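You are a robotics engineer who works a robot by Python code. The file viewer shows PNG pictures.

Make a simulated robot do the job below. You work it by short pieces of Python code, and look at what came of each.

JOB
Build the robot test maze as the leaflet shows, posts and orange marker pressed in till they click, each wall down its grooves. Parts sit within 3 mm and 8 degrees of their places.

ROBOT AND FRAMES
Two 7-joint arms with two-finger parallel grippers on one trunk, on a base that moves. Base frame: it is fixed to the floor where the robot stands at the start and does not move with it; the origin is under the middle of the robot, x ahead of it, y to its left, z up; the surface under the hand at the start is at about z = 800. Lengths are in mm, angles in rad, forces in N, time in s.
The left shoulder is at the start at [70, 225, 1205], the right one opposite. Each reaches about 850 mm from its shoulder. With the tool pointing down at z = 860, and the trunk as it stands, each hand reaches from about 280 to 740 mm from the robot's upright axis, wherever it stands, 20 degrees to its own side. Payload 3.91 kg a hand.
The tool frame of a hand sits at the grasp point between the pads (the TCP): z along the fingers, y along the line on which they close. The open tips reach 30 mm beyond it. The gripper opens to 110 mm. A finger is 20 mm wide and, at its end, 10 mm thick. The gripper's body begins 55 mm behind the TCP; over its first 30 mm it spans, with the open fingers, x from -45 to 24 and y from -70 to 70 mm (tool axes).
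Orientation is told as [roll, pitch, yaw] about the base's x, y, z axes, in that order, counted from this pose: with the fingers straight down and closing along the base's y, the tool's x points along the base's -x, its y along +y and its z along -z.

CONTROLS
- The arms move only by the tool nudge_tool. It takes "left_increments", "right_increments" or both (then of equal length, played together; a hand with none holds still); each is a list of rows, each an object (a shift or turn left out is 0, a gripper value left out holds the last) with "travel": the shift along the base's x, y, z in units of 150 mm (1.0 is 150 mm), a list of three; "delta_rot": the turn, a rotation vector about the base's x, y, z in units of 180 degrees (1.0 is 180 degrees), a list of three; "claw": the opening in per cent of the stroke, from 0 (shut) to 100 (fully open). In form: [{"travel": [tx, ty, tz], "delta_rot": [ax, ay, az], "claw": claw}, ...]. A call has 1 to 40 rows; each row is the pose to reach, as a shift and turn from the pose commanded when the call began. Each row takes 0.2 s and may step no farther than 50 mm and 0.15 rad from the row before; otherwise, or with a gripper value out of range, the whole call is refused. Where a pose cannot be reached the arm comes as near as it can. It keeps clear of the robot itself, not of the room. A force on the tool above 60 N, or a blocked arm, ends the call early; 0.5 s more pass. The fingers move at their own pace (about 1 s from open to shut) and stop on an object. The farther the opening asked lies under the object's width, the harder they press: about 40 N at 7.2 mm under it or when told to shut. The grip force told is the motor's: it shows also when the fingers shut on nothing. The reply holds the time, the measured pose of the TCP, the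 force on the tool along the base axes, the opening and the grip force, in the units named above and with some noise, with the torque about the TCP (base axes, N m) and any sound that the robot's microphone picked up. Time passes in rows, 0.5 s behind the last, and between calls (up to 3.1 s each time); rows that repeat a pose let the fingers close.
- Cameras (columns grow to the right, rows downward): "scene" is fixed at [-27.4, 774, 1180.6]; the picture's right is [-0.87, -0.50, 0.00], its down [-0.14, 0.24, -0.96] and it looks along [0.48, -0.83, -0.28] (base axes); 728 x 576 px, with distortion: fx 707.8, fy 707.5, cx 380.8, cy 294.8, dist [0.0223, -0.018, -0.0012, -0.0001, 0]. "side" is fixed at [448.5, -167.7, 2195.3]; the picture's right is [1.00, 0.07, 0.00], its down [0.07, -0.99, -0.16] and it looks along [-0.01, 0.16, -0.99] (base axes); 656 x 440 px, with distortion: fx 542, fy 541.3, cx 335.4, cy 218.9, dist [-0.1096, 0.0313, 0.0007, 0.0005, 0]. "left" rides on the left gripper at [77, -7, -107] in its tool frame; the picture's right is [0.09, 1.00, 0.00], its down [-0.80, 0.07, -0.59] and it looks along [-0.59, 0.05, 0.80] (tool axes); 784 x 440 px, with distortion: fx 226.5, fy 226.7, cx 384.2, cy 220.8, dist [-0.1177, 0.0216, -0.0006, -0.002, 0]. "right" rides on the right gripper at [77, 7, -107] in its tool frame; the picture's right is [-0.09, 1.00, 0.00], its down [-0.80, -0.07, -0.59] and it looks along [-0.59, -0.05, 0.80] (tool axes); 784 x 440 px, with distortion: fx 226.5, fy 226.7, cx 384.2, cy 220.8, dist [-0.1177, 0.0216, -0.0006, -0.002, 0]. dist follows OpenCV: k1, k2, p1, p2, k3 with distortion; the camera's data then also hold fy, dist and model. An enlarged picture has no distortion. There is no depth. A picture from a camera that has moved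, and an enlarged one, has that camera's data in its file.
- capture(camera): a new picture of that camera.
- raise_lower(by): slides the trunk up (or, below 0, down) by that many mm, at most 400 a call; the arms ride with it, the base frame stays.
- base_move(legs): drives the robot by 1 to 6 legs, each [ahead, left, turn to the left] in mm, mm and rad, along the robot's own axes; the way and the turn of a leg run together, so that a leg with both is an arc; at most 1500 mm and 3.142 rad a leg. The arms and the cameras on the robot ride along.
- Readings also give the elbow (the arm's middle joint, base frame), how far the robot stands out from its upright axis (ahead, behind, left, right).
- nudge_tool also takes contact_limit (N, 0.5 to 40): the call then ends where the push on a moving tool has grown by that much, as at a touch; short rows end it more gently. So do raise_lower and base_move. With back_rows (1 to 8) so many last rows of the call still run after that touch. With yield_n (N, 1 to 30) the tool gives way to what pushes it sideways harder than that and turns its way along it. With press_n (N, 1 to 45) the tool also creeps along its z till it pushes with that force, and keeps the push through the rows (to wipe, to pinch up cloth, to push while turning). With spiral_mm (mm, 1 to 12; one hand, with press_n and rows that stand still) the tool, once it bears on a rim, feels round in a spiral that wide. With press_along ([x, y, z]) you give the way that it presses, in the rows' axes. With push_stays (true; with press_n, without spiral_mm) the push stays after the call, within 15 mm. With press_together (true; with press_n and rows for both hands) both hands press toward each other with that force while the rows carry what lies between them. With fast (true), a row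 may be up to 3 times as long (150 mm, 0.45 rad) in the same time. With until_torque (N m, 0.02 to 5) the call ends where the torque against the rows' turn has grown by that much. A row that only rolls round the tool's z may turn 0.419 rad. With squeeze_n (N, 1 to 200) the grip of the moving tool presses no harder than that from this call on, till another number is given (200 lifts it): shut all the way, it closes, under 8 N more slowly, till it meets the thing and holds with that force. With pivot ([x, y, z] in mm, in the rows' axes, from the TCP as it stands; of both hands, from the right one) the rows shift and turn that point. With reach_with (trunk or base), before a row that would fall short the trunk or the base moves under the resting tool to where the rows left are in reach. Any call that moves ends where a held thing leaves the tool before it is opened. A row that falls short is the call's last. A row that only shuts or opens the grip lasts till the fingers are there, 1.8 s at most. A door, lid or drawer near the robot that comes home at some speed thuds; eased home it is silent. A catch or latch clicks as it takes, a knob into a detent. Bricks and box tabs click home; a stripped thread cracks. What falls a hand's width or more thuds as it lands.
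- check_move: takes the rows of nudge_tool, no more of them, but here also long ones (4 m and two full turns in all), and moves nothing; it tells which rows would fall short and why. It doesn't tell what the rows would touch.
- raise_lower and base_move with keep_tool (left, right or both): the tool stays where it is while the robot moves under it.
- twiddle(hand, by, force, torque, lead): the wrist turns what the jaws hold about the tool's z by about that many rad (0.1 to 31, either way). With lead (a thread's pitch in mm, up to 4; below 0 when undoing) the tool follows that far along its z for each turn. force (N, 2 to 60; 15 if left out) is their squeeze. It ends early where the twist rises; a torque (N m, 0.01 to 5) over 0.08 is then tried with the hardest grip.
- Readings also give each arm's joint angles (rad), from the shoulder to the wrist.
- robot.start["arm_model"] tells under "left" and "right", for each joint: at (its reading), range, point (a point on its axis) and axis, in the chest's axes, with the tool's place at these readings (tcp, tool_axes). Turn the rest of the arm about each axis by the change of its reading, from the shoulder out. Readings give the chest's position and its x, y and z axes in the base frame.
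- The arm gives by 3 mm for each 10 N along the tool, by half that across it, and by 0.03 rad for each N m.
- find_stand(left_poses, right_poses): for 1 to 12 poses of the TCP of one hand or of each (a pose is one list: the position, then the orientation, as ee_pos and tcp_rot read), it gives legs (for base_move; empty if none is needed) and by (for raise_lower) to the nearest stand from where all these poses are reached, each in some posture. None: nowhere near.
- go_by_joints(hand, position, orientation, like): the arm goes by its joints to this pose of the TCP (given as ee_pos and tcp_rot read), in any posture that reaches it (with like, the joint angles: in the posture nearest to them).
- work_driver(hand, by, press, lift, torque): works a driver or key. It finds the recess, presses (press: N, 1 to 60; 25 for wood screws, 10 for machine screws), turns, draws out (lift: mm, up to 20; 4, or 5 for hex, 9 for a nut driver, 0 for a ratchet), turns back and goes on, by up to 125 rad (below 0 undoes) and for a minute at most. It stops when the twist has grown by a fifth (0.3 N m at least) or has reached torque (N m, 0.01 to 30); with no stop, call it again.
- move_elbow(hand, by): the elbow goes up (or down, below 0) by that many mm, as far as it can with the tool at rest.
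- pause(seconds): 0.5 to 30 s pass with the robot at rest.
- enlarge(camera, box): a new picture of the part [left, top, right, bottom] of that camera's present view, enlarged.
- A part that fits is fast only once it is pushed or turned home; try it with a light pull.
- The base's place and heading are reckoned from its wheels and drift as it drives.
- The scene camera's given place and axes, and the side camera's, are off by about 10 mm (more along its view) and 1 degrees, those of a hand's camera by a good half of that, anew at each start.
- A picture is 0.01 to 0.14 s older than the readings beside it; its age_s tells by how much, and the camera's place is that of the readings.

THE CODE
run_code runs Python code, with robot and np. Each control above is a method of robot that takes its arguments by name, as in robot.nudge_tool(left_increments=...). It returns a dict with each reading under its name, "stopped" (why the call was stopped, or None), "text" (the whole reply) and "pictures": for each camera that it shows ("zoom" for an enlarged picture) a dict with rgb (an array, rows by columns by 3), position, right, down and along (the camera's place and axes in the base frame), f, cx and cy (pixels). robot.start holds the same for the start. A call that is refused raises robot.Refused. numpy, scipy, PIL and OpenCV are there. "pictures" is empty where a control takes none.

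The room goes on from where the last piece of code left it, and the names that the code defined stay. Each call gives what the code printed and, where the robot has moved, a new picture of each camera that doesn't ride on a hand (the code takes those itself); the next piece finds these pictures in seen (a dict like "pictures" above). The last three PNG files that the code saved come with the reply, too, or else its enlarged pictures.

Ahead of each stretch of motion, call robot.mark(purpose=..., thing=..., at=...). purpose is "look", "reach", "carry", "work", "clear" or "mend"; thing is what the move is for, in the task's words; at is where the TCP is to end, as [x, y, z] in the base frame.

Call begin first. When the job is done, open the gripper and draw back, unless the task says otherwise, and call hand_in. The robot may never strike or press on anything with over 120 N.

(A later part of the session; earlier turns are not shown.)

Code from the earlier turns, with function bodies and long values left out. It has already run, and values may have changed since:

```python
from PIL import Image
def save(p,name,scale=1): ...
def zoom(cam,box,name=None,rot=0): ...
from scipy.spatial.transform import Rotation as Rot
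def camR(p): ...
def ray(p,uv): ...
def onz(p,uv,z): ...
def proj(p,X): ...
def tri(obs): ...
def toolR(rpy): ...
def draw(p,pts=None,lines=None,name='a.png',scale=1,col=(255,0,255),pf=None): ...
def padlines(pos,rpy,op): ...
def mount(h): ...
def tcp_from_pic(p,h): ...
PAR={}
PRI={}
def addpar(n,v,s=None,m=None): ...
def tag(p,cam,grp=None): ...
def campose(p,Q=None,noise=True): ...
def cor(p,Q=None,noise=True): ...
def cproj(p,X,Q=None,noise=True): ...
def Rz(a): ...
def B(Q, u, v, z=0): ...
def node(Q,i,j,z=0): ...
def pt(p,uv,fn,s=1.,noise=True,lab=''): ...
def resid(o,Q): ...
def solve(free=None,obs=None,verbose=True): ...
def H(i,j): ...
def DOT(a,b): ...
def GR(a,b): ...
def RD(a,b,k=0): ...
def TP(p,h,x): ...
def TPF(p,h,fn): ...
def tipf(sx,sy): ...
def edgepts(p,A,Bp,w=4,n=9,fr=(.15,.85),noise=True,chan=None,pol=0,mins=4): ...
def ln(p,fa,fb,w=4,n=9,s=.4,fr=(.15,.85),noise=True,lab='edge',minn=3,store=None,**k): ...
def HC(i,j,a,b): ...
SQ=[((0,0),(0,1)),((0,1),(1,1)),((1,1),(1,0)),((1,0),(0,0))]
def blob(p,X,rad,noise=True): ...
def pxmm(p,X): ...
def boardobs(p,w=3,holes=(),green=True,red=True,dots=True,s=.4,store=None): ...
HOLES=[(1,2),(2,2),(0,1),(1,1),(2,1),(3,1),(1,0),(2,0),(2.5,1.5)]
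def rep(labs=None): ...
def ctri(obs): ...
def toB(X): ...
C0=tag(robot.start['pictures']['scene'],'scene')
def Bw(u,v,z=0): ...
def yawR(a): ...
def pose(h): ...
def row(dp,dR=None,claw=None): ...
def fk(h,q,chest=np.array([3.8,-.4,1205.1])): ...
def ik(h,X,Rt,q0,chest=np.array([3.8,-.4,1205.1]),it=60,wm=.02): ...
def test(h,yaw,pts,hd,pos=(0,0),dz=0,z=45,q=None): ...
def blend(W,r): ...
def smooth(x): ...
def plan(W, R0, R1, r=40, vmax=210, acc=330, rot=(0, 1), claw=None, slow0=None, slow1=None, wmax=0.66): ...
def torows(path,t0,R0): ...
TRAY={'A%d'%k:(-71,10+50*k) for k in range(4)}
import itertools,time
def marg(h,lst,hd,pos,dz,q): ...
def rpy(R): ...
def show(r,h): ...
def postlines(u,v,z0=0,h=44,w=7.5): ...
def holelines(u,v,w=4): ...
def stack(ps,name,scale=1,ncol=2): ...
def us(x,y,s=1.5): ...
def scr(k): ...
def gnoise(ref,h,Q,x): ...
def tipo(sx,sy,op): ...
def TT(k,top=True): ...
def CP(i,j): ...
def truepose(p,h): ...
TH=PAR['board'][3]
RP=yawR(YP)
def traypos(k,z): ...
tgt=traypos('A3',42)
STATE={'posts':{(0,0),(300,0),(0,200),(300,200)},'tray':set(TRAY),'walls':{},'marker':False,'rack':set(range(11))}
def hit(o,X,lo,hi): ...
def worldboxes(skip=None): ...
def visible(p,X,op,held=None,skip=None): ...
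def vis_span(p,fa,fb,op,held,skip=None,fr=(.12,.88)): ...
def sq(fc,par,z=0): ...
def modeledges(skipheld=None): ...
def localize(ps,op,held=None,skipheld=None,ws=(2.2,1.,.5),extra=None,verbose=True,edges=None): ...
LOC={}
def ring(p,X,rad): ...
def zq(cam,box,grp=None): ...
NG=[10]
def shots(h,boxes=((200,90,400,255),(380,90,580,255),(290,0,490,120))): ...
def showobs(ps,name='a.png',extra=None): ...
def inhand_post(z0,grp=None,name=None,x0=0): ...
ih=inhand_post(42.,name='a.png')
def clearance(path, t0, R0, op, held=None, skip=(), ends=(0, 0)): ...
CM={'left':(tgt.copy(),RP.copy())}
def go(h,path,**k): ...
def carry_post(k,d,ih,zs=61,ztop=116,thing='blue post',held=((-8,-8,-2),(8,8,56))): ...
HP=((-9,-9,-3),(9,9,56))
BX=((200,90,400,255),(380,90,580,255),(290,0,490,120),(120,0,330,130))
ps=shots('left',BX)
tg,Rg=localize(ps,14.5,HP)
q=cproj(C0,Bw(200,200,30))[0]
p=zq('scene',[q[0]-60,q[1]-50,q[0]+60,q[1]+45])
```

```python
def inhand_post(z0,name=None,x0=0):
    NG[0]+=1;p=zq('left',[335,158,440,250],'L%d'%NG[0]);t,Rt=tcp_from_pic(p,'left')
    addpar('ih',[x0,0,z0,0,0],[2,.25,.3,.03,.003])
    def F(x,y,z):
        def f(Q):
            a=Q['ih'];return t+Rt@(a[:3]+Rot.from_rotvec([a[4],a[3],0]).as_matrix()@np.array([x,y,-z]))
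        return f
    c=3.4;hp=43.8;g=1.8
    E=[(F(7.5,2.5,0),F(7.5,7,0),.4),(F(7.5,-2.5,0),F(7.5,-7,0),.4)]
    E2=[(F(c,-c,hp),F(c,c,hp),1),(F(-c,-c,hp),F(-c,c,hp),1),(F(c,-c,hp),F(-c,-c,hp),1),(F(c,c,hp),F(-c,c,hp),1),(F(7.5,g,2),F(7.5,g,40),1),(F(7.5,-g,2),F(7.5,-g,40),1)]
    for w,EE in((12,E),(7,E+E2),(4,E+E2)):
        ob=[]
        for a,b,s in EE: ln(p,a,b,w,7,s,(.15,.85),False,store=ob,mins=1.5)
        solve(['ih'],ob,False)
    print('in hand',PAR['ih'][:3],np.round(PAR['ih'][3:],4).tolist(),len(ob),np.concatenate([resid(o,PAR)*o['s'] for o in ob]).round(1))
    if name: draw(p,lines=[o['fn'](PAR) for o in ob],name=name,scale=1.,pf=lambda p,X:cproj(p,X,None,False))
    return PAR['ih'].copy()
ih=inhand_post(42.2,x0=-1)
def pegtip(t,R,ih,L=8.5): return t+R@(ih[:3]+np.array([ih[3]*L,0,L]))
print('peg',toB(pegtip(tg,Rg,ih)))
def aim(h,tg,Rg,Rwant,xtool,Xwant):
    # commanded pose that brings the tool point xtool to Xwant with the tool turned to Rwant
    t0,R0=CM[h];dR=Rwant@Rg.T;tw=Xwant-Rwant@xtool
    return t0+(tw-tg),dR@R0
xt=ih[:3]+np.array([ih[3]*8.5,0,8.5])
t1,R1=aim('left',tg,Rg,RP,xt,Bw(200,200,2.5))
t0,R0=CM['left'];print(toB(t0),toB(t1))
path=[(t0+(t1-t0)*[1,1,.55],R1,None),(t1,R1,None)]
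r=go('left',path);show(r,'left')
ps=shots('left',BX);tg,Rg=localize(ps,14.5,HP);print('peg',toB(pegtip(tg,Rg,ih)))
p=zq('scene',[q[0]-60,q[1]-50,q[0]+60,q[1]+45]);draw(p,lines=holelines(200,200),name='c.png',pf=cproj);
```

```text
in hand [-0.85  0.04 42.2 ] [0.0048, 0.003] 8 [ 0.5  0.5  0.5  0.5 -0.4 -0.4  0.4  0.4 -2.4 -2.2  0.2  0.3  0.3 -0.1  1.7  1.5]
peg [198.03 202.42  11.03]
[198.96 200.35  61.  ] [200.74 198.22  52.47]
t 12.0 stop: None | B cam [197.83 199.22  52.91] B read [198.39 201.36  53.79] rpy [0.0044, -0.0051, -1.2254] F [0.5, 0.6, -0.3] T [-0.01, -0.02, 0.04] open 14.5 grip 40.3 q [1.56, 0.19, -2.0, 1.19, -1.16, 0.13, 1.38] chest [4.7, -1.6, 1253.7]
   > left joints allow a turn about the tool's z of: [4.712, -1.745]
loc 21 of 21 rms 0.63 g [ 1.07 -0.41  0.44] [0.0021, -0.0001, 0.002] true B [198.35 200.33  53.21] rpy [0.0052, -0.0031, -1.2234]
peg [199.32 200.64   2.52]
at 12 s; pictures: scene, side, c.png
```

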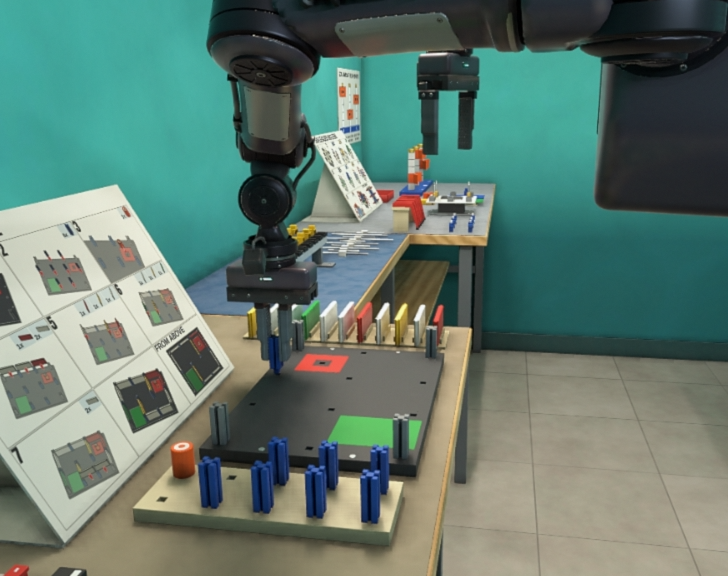

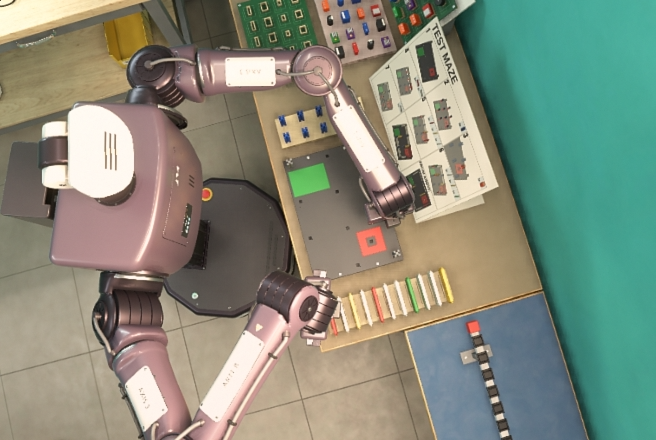

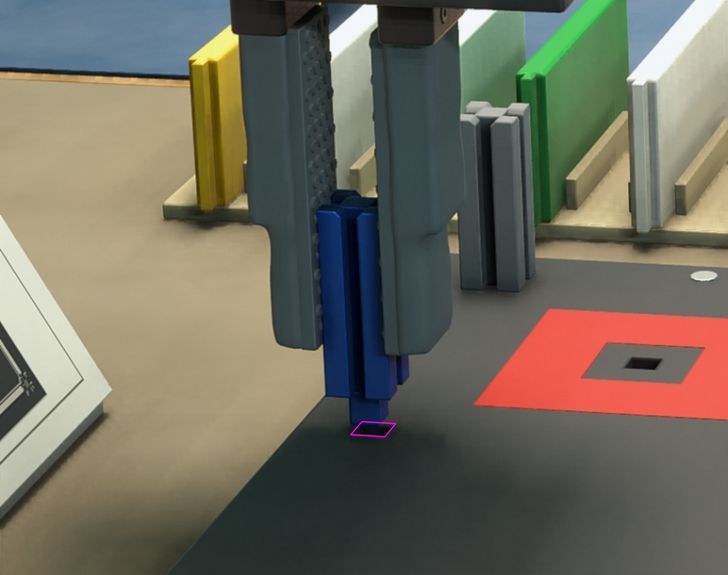

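```python
t1,R1=aim('left',tg,Rg,Rg,xt,Bw(200,200,1.5))
dz=np.array([0,0,1.])
path=[(t1,R1,None)]+[(t1-dz*d,R1,None) for d in(2.5,5,7.5,10)]
r=go('left',path,contact_limit=8);show(r,'left');print('cmd',toB(CM['left'][0]))
p=zq('scene',[q[0]-60,q[1]-50,q[0]+60,q[1]+45]);save(p,'c.png')
```

```text
t 13.4 stop: None | B cam [198.59 198.32  41.7 ] B read [199.85 200.42  43.29] rpy [0.0044, -0.001, -1.2262] F [0.2, 2.0, 4.2] T [0.11, 0.14, 0.0] open 14.5 grip 40.6 q [1.53, 0.17, -2.0, 1.16, -1.14, 0.13, 1.38] chest [4.4, -1.6, 1253.8]
   > left joints allow a turn about the tool's z of: [4.712, -1.92]
   > heard: snap
cmd [201.42 197.59  41.46]
at 13 s; pictures: scene, side, c.png
```

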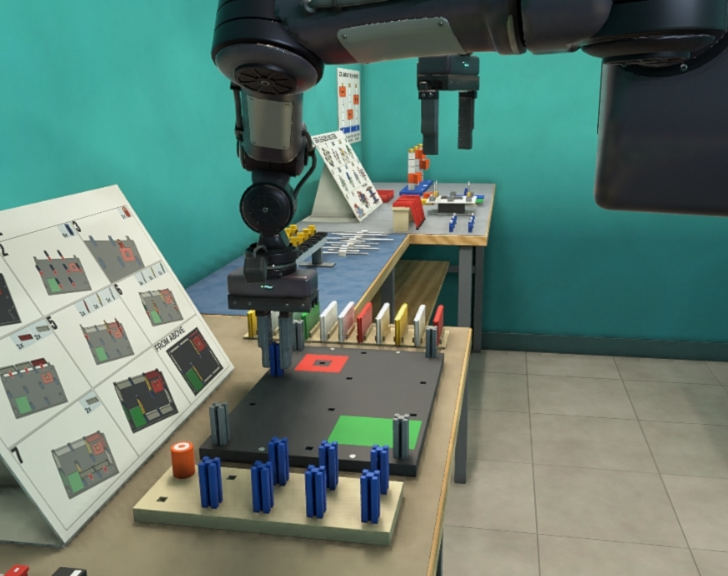

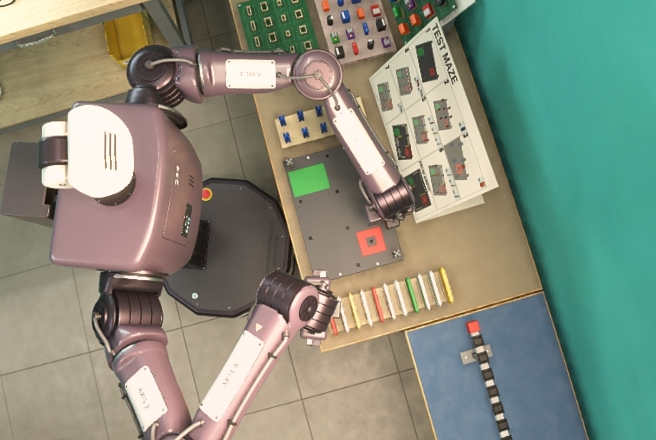

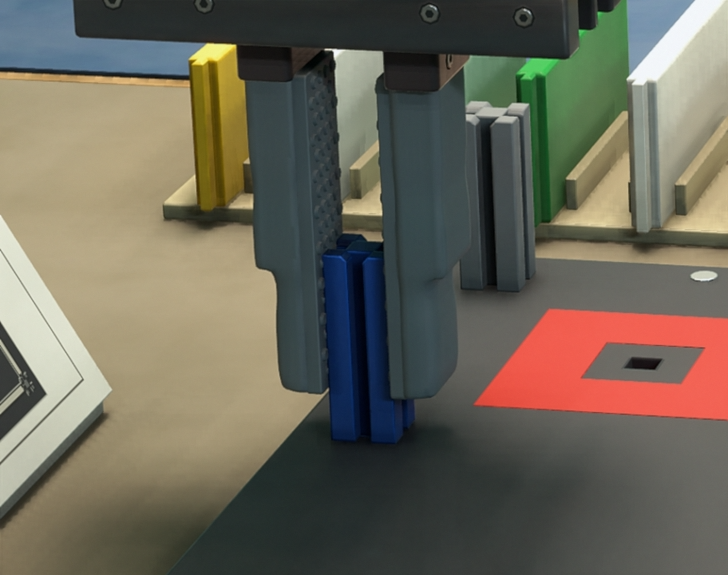

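```python
ps=shots('left',BX);tg,Rg=localize(ps,14.5,HP);print('peg',toB(pegtip(tg,Rg,ih)))
t0,R0=CM['left']
robot.mark(purpose='work',thing='blue post',at=[float(x) for x in tg])
r=go('left',[(t0+dz*2.8,R0,None)]*3);show(r,'left');print('cmd',toB(CM['left'][0]))
ps=shots('left',BX);tg,Rg=localize(ps,14.5,HP);print('peg',toB(pegtip(tg,Rg,ih)))
ih3=inhand_post(42.2,x0=-1)
```

```text
loc 19 of 19 rms 0.53 g [ 1.29 -0.54  0.9 ] [0.0021, -0.001, 0.0028] true B [199.34 199.73  42.49] rpy [0.006, 0.0006, -1.2234]
peg [200.12 200.08  -8.21]
t 14.0 stop: None | B cam [198.58 198.26  41.71] B read [199.82 200.32  43.29] rpy [0.0053, -0.0024, -1.2261] F [4.5, -0.5, -2.1] T [0.06, 0.05, 0.02] open 14.5 grip 40.1 q [1.54, 0.18, -2.0, 1.18, -1.14, 0.12, 1.38] chest [5.8, -1.2, 1255.7]
   > left joints allow a turn about the tool's z of: [4.712, -1.92]
cmd [201.42 197.59  44.26]
loc 19 of 19 rms 0.52 g [ 1.21 -0.53  0.85] [0.0024, -0.0014, 0.0026] true B [199.28 199.66  42.44] rpy [0.0075, -0.0007, -1.2235]
peg [200.12 200.08  -8.25]
in hand [-0.86 -0.02 42.27] [0.0061, 0.0007] 8 [-0.1 -0.1 -0.1 -0.1 -0.4 -0.4  0.5  0.6 -3.7 -3.6  3.4  3.3 -0.7 -0.8  0.8  0.9]
at 14 s; pictures: scene, side, 107_zoom.png, 108_zoom.png, 109_zoom.png
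```

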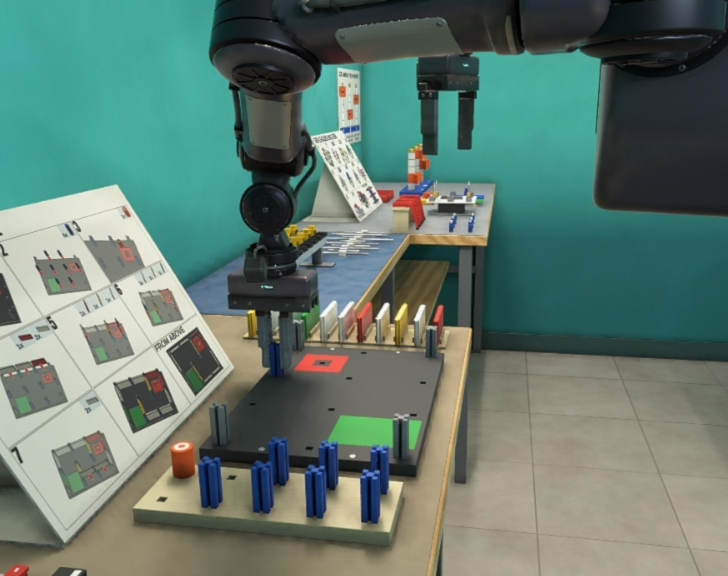

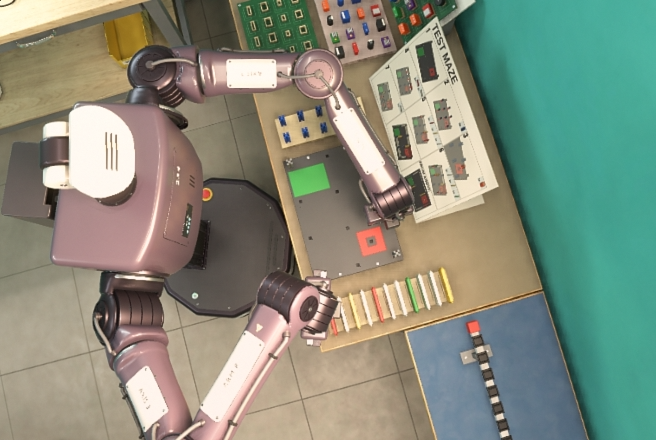

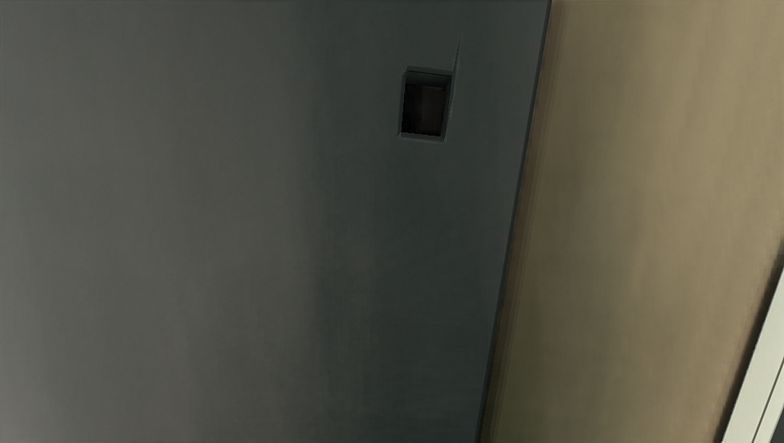

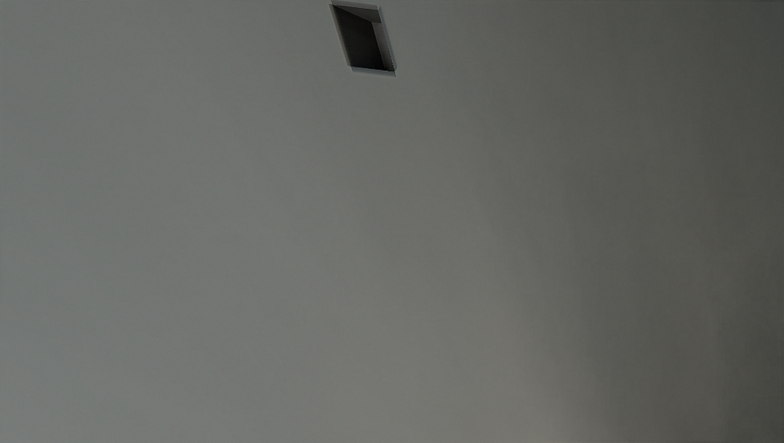

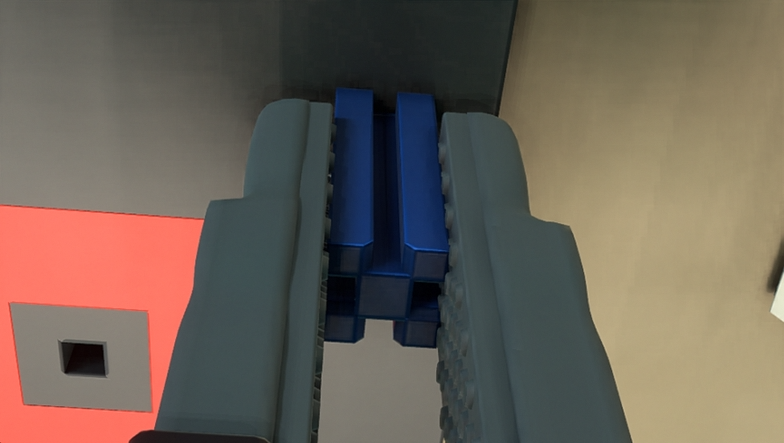

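```python
STATE['posts'].add((200,200))
def Bv(u,v,z=0): return Rz(TH)@np.array([v,-u,z])
RPc=Rz(-.002)@CM['left'][1]
OFF={'tray':Bv(1.2,-.9,-.3),'board':Bv(1.8,-1.8,-.7)}
def release(h,thing,op=30):
    t0,R0=CM[h];robot.mark(purpose='clear',thing=thing,at=[float(x) for x in t0])
    r=go(h,[(t0,R0,op)]);print('open',r[h+'_opening'],r['stopped'],[l for l in r['text'].split('\n') if 'heard' in l]);return r
def pick_post(k,op0=30,op=30,zg=42,thing='blue post',ztop=102):
    t0,R0=CM['left'];tgt=traypos(k,zg)+OFF['tray'];zt=Bw(0,0,ztop)[2]
    path=plan([t0,[*t0[:2],zt],[*tgt[:2],zt],tgt],R0,RPc,r=36,claw=(op0,op,.2,.7),slow1=(25,90))
    c=clearance(path,t0,R0,op0);path+=[(tgt,RPc,0)]
    print('rows',len(path),'clear',c,robot.check_move(left_increments=torows(path,t0,R0))['text']);assert c[0]>2.5
    robot.mark(purpose='reach',thing=thing,at=[float(x) for x in traypos(k,zg)])
    r=go('left',path);show(r,'left');assert r['stopped'] is None
    return r
def after_pick(k,op=14.5,held=((-9,-9,-3),(9,9,44))):
    ps=shots('left',BXT);tg,Rg=localize(ps,op,held,k);x=Rg.T@(traypos(k,0)-tg);print('base in tool',x,'cmd-true',toB(CM['left'][0])-toB(tg))
    return tg,Rg,x,ps
BXT=((200,90,400,255),(380,90,580,255),(280,60,480,200))
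release('left','blue post');r=pick_post('B3');tg,Rg,x,ps=after_pick('B3');ih=inhand_post(x[2]+.2,'a.png',x[0])
```

```text
open 30.2 None []
rows 16 clear (3.7, (200, 200), 2) every row is in reach
t 19.8 stop: None | B cam [-122.77  159.23   41.28] B read [-121.89  158.82   41.89] rpy [0.0015, -0.0037, -1.2306] F [1.5, 0.9, 0.0] T [0.06, -0.08, 0.03] open 14.4 grip 39.8 q [1.68, 1.2, -2.16, 1.88, -1.09, -0.11, 0.98] chest [4.8, 1.1, 1252.2]
   > left joints allow a turn about the tool's z of: [4.014, -2.094]
loc 24 of 24 rms 0.34 g [ 0.35 -0.37  0.  ] [-0.0017, 0.0006, 0.0004] true B [-122.16  159.35   41.38] rpy [0.0004, -0.0051, -1.2303]
base in tool [-2.79  0.54 41.4 ] cmd-true [ 4.2  -0.36  0.32]
in hand [-3.03  0.05 41.81] [0.0134, 0.0003] 8 [ 0.1  0.   0.   0.   0.8  0.9 -0.9 -1.  -3.  -3.3  3.7  3.7 -0.7 -0.6  0.5  0.6]
at 20 s; pictures: scene, side, a.png
```

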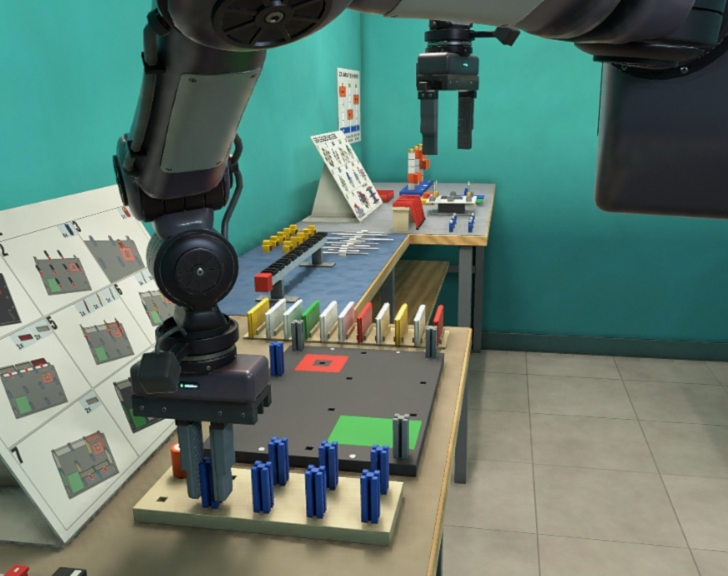

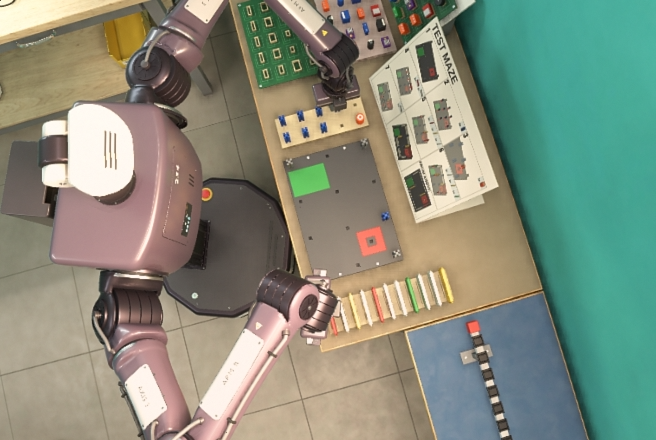

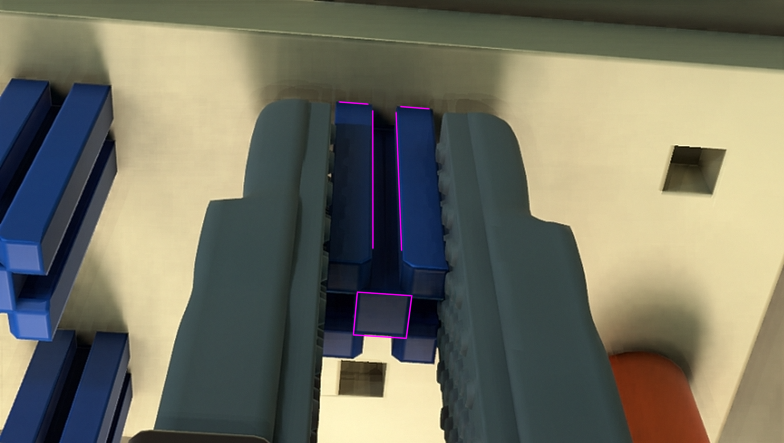

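```python
def rebase(h,tg): CM[h]=(tg.copy(),CM[h][1])
def carry_post(k,d,ih,off=(0,0,0),gap=4.,ztop=114,thing='blue post',held=((-11,-8,-2),(8,8,52)),op=15):
    t0,R0=CM['left'];dest=Bw(*d,ih[2]+8.5+gap)-RP@np.array([ih[0],ih[1],0])+Bv(*off);zt=Bw(0,0,ztop)[2]
    STATE['tray'].discard(k)
    path=plan([t0,[*t0[:2],zt],[*dest[:2],zt],dest],R0,RPc,r=48,slow0=(11,55),slow1=(8,50))
    c=clearance(path,t0,R0,op,held);print('rows',len(path),'clear',c,robot.check_move(left_increments=torows(path,t0,R0))['text'])
    assert c[0]>5
    robot.mark(purpose='carry',thing=thing,at=[float(x) for x in Bw(*d,ih[2])])
    r=go('left',path);show(r,'left');assert r['stopped'] is None;return r
def look_post(ih,op=14.5,held=((-12,-9,-3),(9,9,54))):
    ps=shots('left',BX);tg,Rg=localize(ps,op,held);print('peg',toB(pegtip(tg,Rg,ih)),'cmd-true',toB(CM['left'][0])-toB(tg));return tg,Rg,ps
rebase('left',tg)
r=carry_post('B3',(100,200),ih,off=(0,-1,-.8))
ih=inhand_post(ih[2]-.1,'b.png',ih[0]);tg,Rg,ps=look_post(ih);showobs(ps)
```

```text
rows 14 clear (17.4, (0, 200), 8) every row is in reach
t 22.9 stop: None | B cam [ 98.83 200.71  54.37] B read [ 98.84 199.82  54.19] rpy [0.0007, -0.0036, -1.2316] F [0.9, -1.2, -0.1] T [0.0, -0.01, 0.02] open 14.4 grip 39.4 q [1.57, 0.51, -1.98, 1.48, -1.16, 0.03, 1.32] chest [4.8, -0.2, 1256.8]
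   > left joints allow a turn about the tool's z of: [4.538, -1.745]
in hand [-2.   -0.1  41.95] [0.0003, -0.0002] 8 [ 0.4 -0.2  0.1  0.1 -0.5  2.3 -0.7 -0.6 -3.8 -3.9  3.7  3.9 -0.4 -0.3  0.4  0.6]
loc 17 of 17 rms 1.21 g [-0.21 -0.38  0.27] [0.0031, 0.0014, 0.0007] true B [ 98.75 200.41  54.37] rpy [0.0003, -0.0002, -1.231]
peg [100.75 200.31   3.92] cmd-true [-1.77 -1.46 -0.86]
at 23 s; pictures: scene, side, b.png, a.png
```

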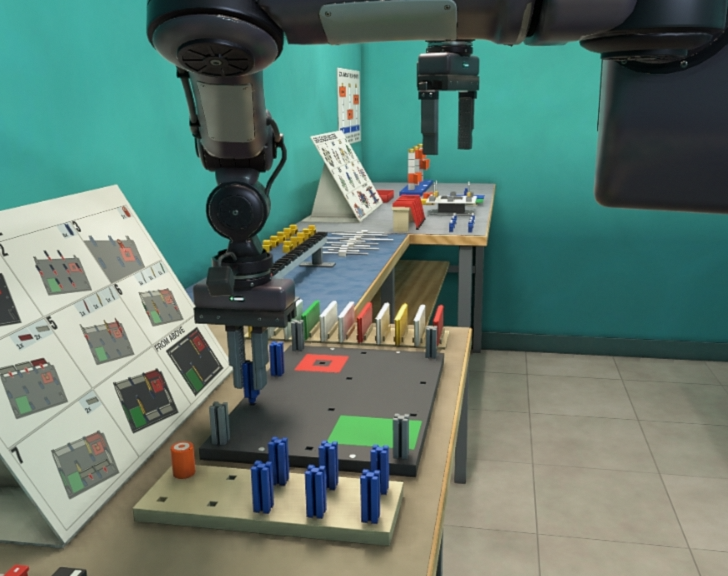

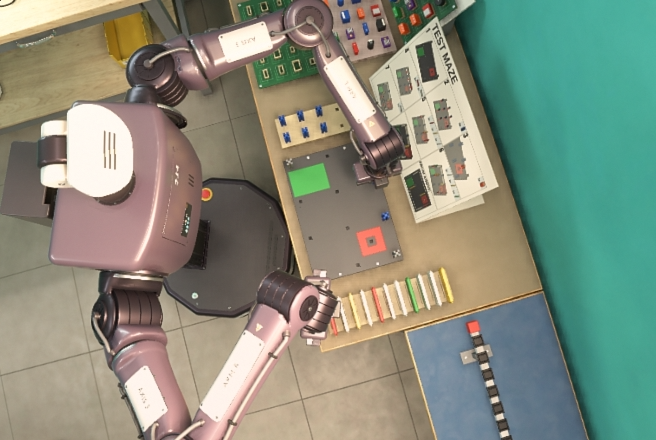

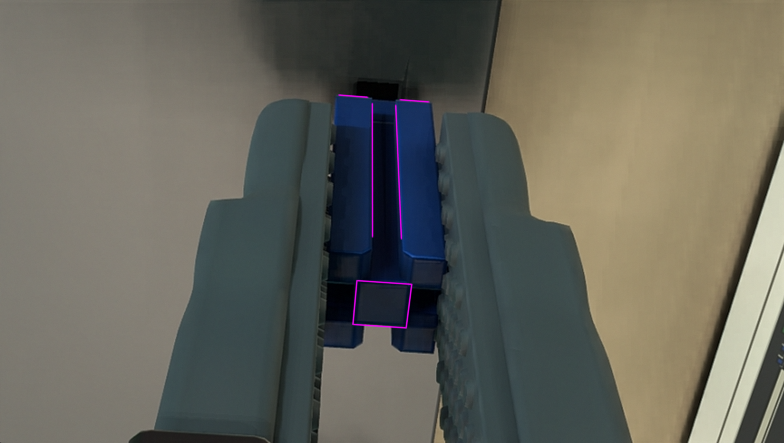

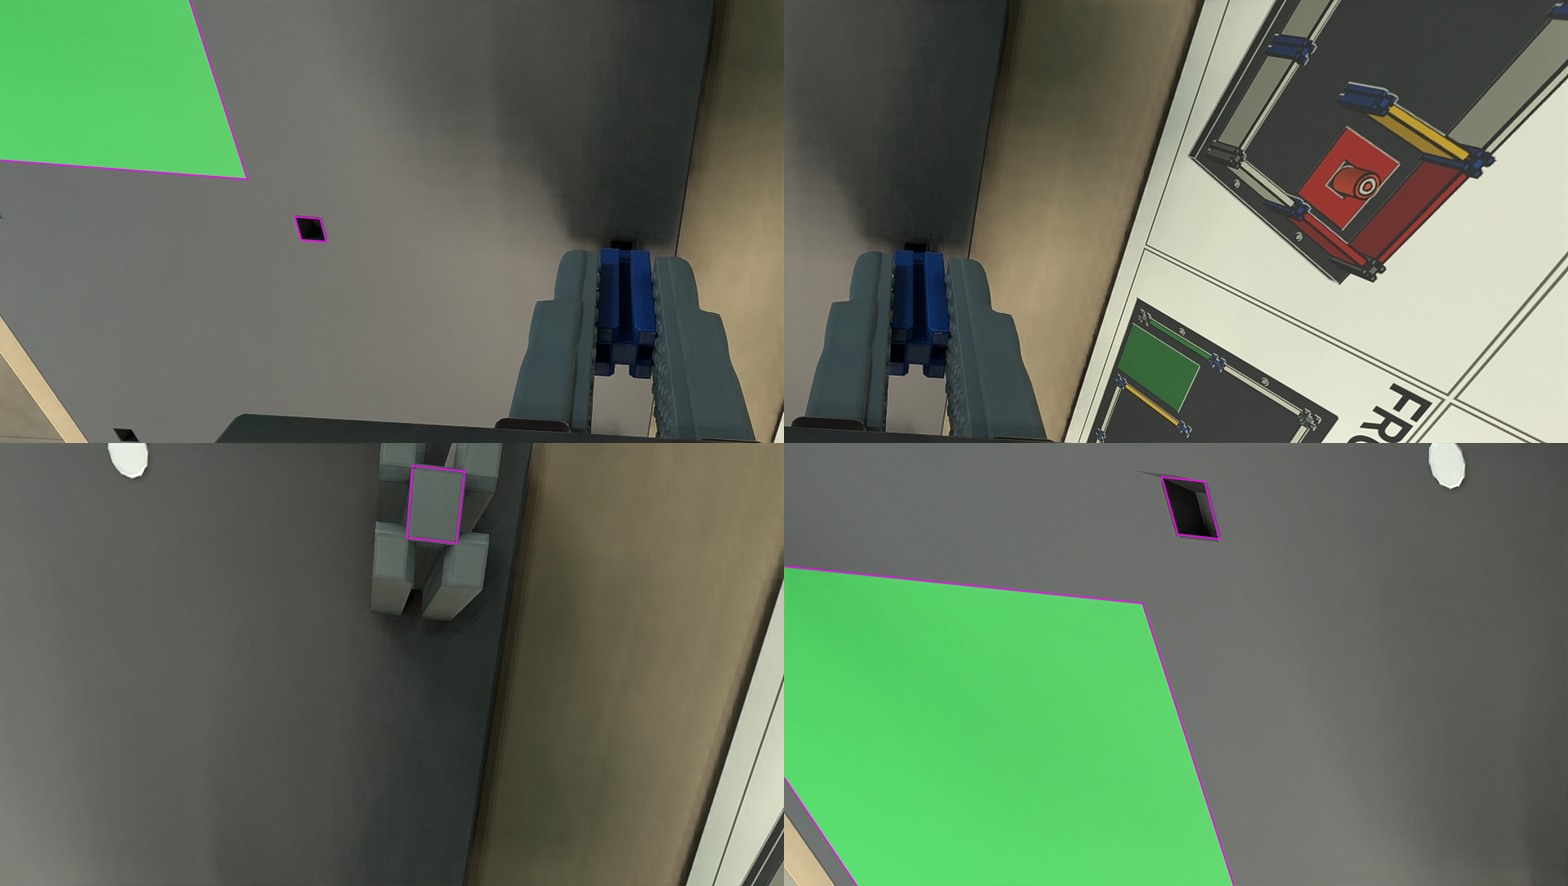

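```python
def scene_at(X,w=60,name='c.png',lines=None):
    q=cproj(C0,X)[0];p=zq('scene',[q[0]-w,q[1]-w*.79,q[0]+w,q[1]+w*.79])
    if name: draw(p,lines=lines,name=name,pf=cproj)
    return p
def postwire(t,R,ih):
    F=lambda x,y,z:t+R@(ih[:3]+Rot.from_rotvec([ih[4],ih[3],0]).as_matrix()@np.array([x,y,-z]))
    return [[F(7.5,7.5,0),F(7.5,-7.5,0)],[F(7.5,7.5,43.8),F(7.5,-7.5,43.8)],[F(3.3,3.3,-8.5),F(3.3,-3.3,-8.5)]]+[[t+R@np.array([10,s*8,30]),t+R@np.array([10,s*17,30])] for s in(-1,1)]
p=scene_at(Bw(100,200,30),name=None)
draw(p,lines=postwire(tg,Rg,ih)+holelines(100,200),name='c.png',scale=1.5,pf=cproj);
```

```text
at 23 s; pictures: c.png
```

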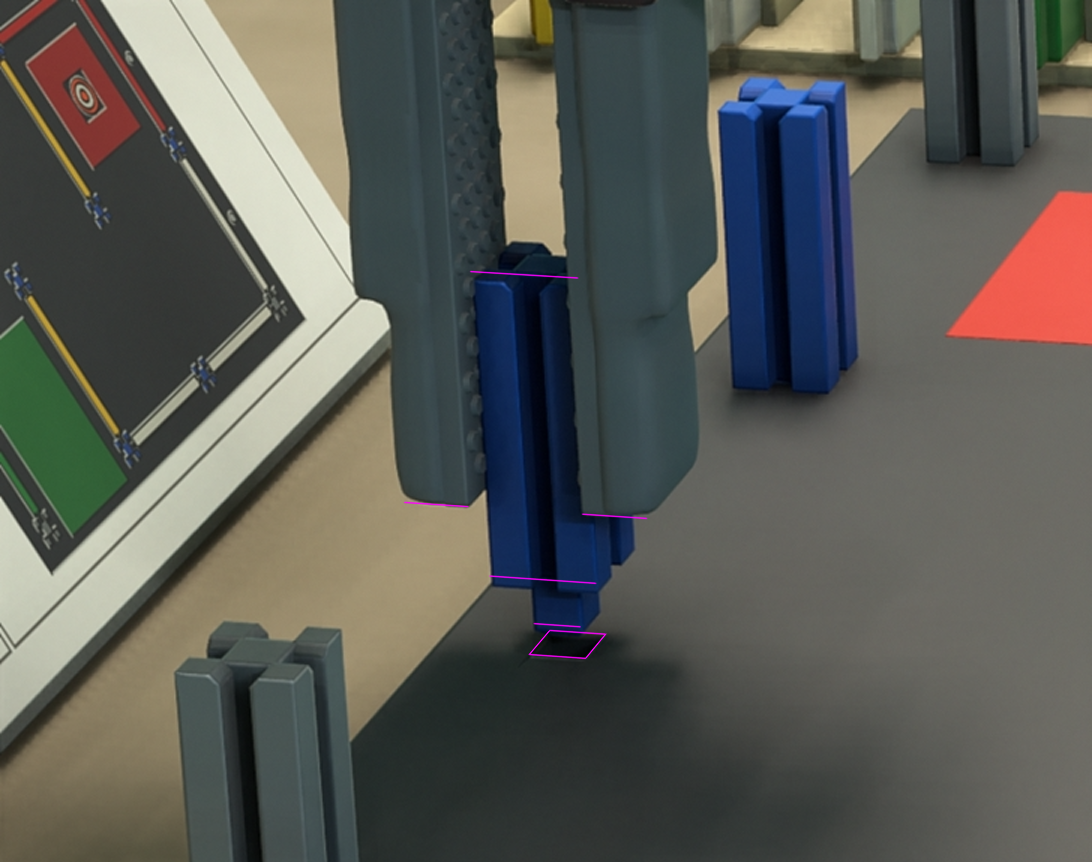

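```python
def inhand2(tg,Rg,ih0,name=None):
    NG[0]+=1;p=zq('left',[335,158,440,250],'L%d'%NG[0]);t,Rt=tcp_from_pic(p,'left');s=scene_at(tg-[0,0,25],name=None)
    addpar('ih',[ih0[0],0,ih0[2],0,0],[2,.25,2,.02,.003])
    def mk(t,Rt):
        def F(x,y,z):
            def f(Q):
                a=Q['ih'];return t+Rt@(a[:3]+Rot.from_rotvec([a[4],a[3],0]).as_matrix()@np.array([x,y,-z]))
            return f
        return F
    F=mk(t,Rt);G=mk(tg,Rg);c=3.35;hp=43.8;g=1.8
    E=[(p,F(7.5,2.5,0),F(7.5,7,0),.4),(p,F(7.5,-2.5,0),F(7.5,-7,0),.4),(s,G(7.5,2.5,0),G(7.5,7,0),.7),(s,G(7.5,-2.5,0),G(7.5,-7,0),.7)]
    E2=[(p,F(c,-c,hp),F(c,c,hp),1),(p,F(-c,-c,hp),F(-c,c,hp),1),(p,F(7.5,g,2),F(7.5,g,40),1),(p,F(7.5,-g,2),F(7.5,-g,40),1)]
    for w,EE in((12,E),(7,E+E2),(4,E+E2)):
        ob=[]
        for pp,a,b,sg in EE: ln(pp,a,b,w,7,sg,(.15,.85),False,store=ob,mins=1.5)
        solve(['ih'],ob,False)
    print('in hand',PAR['ih'][:3],np.round(PAR['ih'][3:],4).tolist(),len(ob),np.concatenate([resid(o,PAR)*o['s'] for o in ob]).round(1))
    if name:
        a=draw(p,lines=[o['fn'](PAR) for o in ob if o['p'] is p],name=None,pf=lambda p,X:cproj(p,X,None,False))
        b=draw(s,lines=postwire(tg,Rg,PAR['ih'])+[l for i,j in HOLES for l in holelines(i*100,j*100)],name=None,pf=cproj)
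        Image.fromarray(np.hstack([np.vstack([a,np.zeros((132,784,3),np.uint8)]),b])).save(name)
    return PAR['ih'].copy()
ih=inhand2(tg,Rg,ih,'a.png');print('peg',toB(pegtip(tg,Rg,ih)))
```

```text
in hand [-2.85 -0.   43.9 ] [0.0159, 0.0009] 8 [ 0.4 -0.2  0.1  0.1 -0.6 -0.6 -1.2 -0.2  0.4  0.6 -0.5 -0.4 -0.7 -0.5  0.6  0.7]
peg [101.47 200.41   1.97]
at 23 s; pictures: a.png
```

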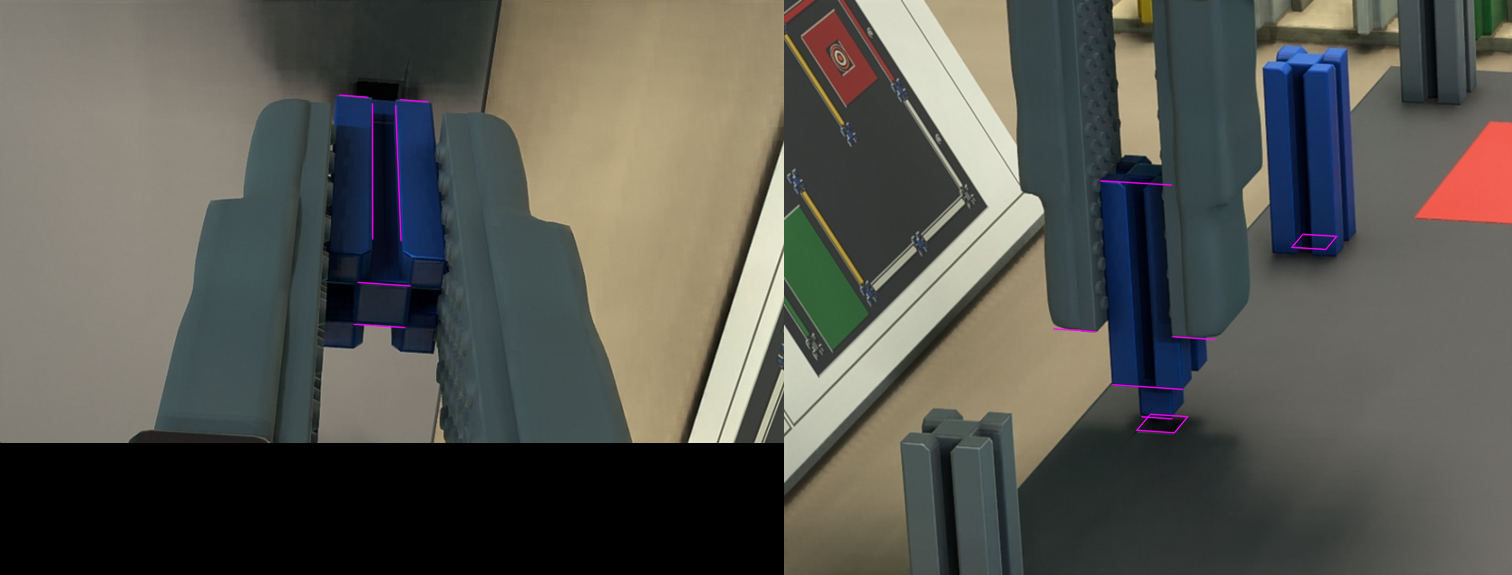

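```python
def insert_post(d,tg,Rg,ih,thing='blue post',over=2.5,lim=14):
    xt=ih[:3]+np.array([ih[3]*8,0,8]);t0,R0=CM['left'];peg=toB(tg+Rg@xt)
    Rw=Rg if abs(ih[3])<.02 else Rg@Rot.from_rotvec([0,-ih[3]*.8,0]).as_matrix()
    t1,R1=aim('left',tg,Rg,Rw,xt,Bw(*d,0));top=min(peg[2]-.5,2.)
    zs=[top,-.5,-3,-5.5,-8,-8-over,-8-over,-5.5,-5.5,-5.5]
    if np.linalg.norm(peg[:2]-d)>1.: zs=[(peg[2]+top)/2]+zs
    robot.mark(purpose='work',thing=thing,at=[float(x) for x in Bw(*d,0)-Rg@ih[:3]])
    r=go('left',[(t1+dz*z,R1,None) for z in zs],contact_limit=lim);show(r,'left');return r
r=insert_post((100,200),tg,Rg,ih)
tg,Rg,ps=look_post(ih);ih=inhand2(tg,Rg,ih,'a.png');print('peg',toB(pegtip(tg,Rg,ih,0)))
```

```text
t 25.3 stop: None | B cam [ 97.2  199.94  44.54] B read [ 97.45 199.79  43.39] rpy [0.0023, -0.0017, -1.234] F [2.5, 0.4, -5.3] T [0.04, -0.06, -0.01] open 14.4 grip 39.6 q [1.55, 0.51, -1.98, 1.48, -1.14, 0.01, 1.31] chest [6.4, -0.7, 1256.7]
   > left joints allow a turn about the tool's z of: [4.538, -1.745]
   > heard: snap
loc 16 of 16 rms 1.13 g [-0.11 -0.01 -0.71] [-0.0003, -0.0003, 0.0029] true B [ 97.2  200.07  43.86] rpy [0.0024, -0.0021, -1.2311]
peg [100.03 200.18  -8.54] cmd-true [-1.71 -1.53  1.68]
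in hand [-2.88  0.02 43.86] [0.0144, 0.0007] 8 [-0.1  0.   0.  -0.1 -0.  -0.  -0.  -0.   0.2  0.8 -0.6 -0.4 -0.7 -0.6  0.6  0.7]
peg [100.18 200.19   0.  ]
at 25 s; pictures: scene, side, a.png
```

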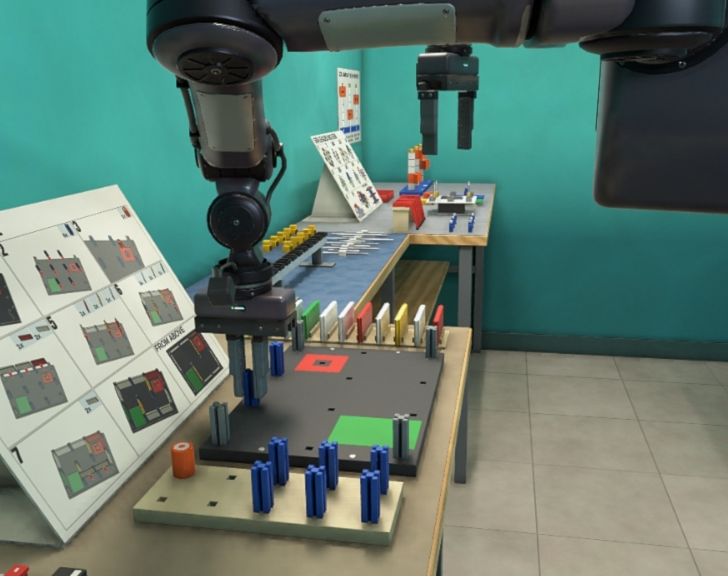

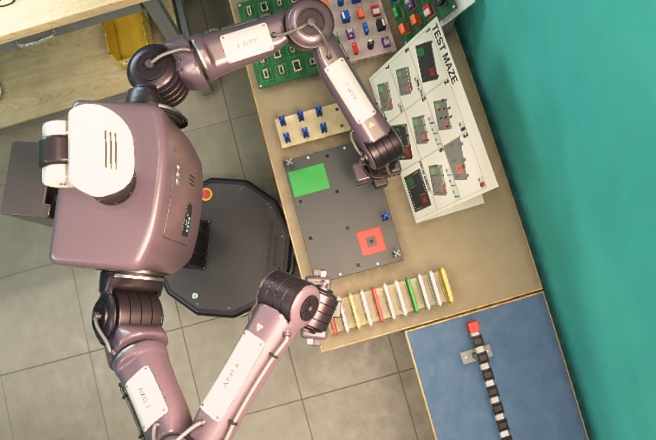

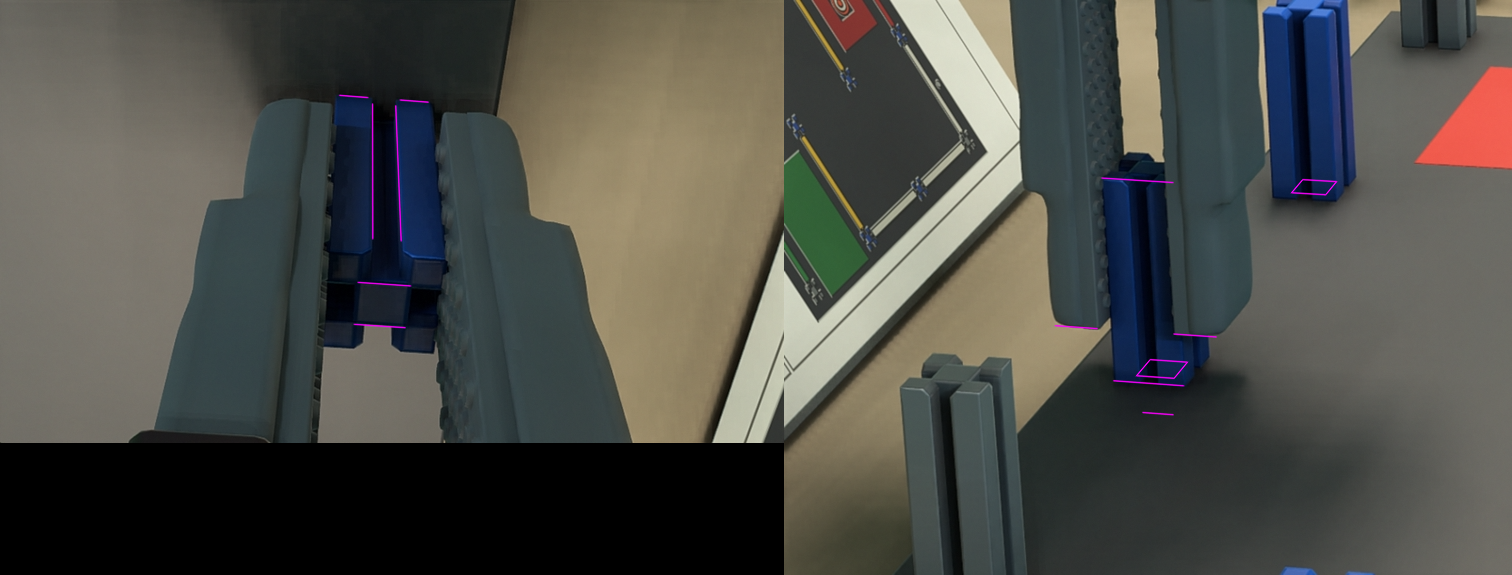

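```python
STATE['posts'].add((100,200))
OFF['tray']=Bv(-.7,0,0)
def fetch(k,d,off):
    global tg,Rg,ih,ps
    release('left','blue post');pick_post(k);tg,Rg,x,ps=after_pick(k);ih=inhand_post(x[2]+.2,None,x[0])
    assert abs(ih[0])<4.5
    carry_post(k,d,ih,off=off,gap=5)
    tg,Rg,ps=look_post(ih);ih=inhand2(tg,Rg,ih,'a.png');print('peg',toB(pegtip(tg,Rg,ih,8)))
fetch('A2',(300,100),(-1.9,-1.6,-.9));showobs(ps,'b.png')
```

```text
open 30.2 None []
rows 14 clear (4.0, (100, 200), 2) every row is in reach
t 31.4 stop: None | B cam [-69.78 110.35  42.29] B read [-68.65 111.72  41.29] rpy [-0.0025, -0.0015, -1.2318] F [-1.2, 0.2, 0.2] T [0.07, 0.06, 0.01] open 14.4 grip 39.8 q [1.55, 1.12, -2.06, 2.01, -1.11, -0.22, 1.18] chest [4.3, 1.1, 1259.7]
   > left joints allow a turn about the tool's z of: [4.189, -1.745]
loc 55 of 55 rms 0.76 g [-0.05  0.27 -1.57] [-0.0059, -0.0055, 0.0033] true B [-69.29 110.98  41.31] rpy [0.0007, -0.0089, -1.2285]
base in tool [ 2.16 -1.   41.29] cmd-true [-2.5  -0.97  0.69]
in hand [ 1.07 -0.06 41.47] [0.0038, -0.0025] 8 [-0.4 -0.1 -0.2 -0.2 -0.4 -0.3  0.6  0.5  0.5 -0.6  1.1  1.2 -1.4 -1.   0.5 -0.4]
rows 17 clear (18.2, 'A1', 1) every row is in reach
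t 35.8 stop: None | B cam [302.12  99.87  53.99] B read [301.7   99.8   54.79] rpy [-0.0009, -0.004, -1.2314] F [-1.1, -0.2, -0.5] T [-0.01, 0.02, -0.03] open 14.4 grip 39.9 q [1.56, -0.13, -2.02, 1.14, -1.15, 0.17, 1.65] chest [5.4, -1.8, 1255.8]
   > left joints allow a turn about the tool's z of: [5.061, -1.571]
loc 38 of 40 rms 0.83 g [1.4  0.16 0.35] [0.004, 0.0027, 0.0007] true B [301.95 101.17  53.97] rpy [-0.0021, 0.0007, -1.2307]
peg [300.81 101.01   4.  ] cmd-true [-2.78 -2.71  0.1 ]
in hand [ 1.34 -0.08 41.26] [0.0061, 0.001] 8 [-0.1 -0.1 -0.4  0.1 -0.2 -0.4  0.1 -0.5 -0.7 -0.7  1.   0.9 -1.  -0.5  1.2  0.5]
peg [300.53 100.99   4.72]
at 36 s; pictures: scene, side, a.png, b.png
```

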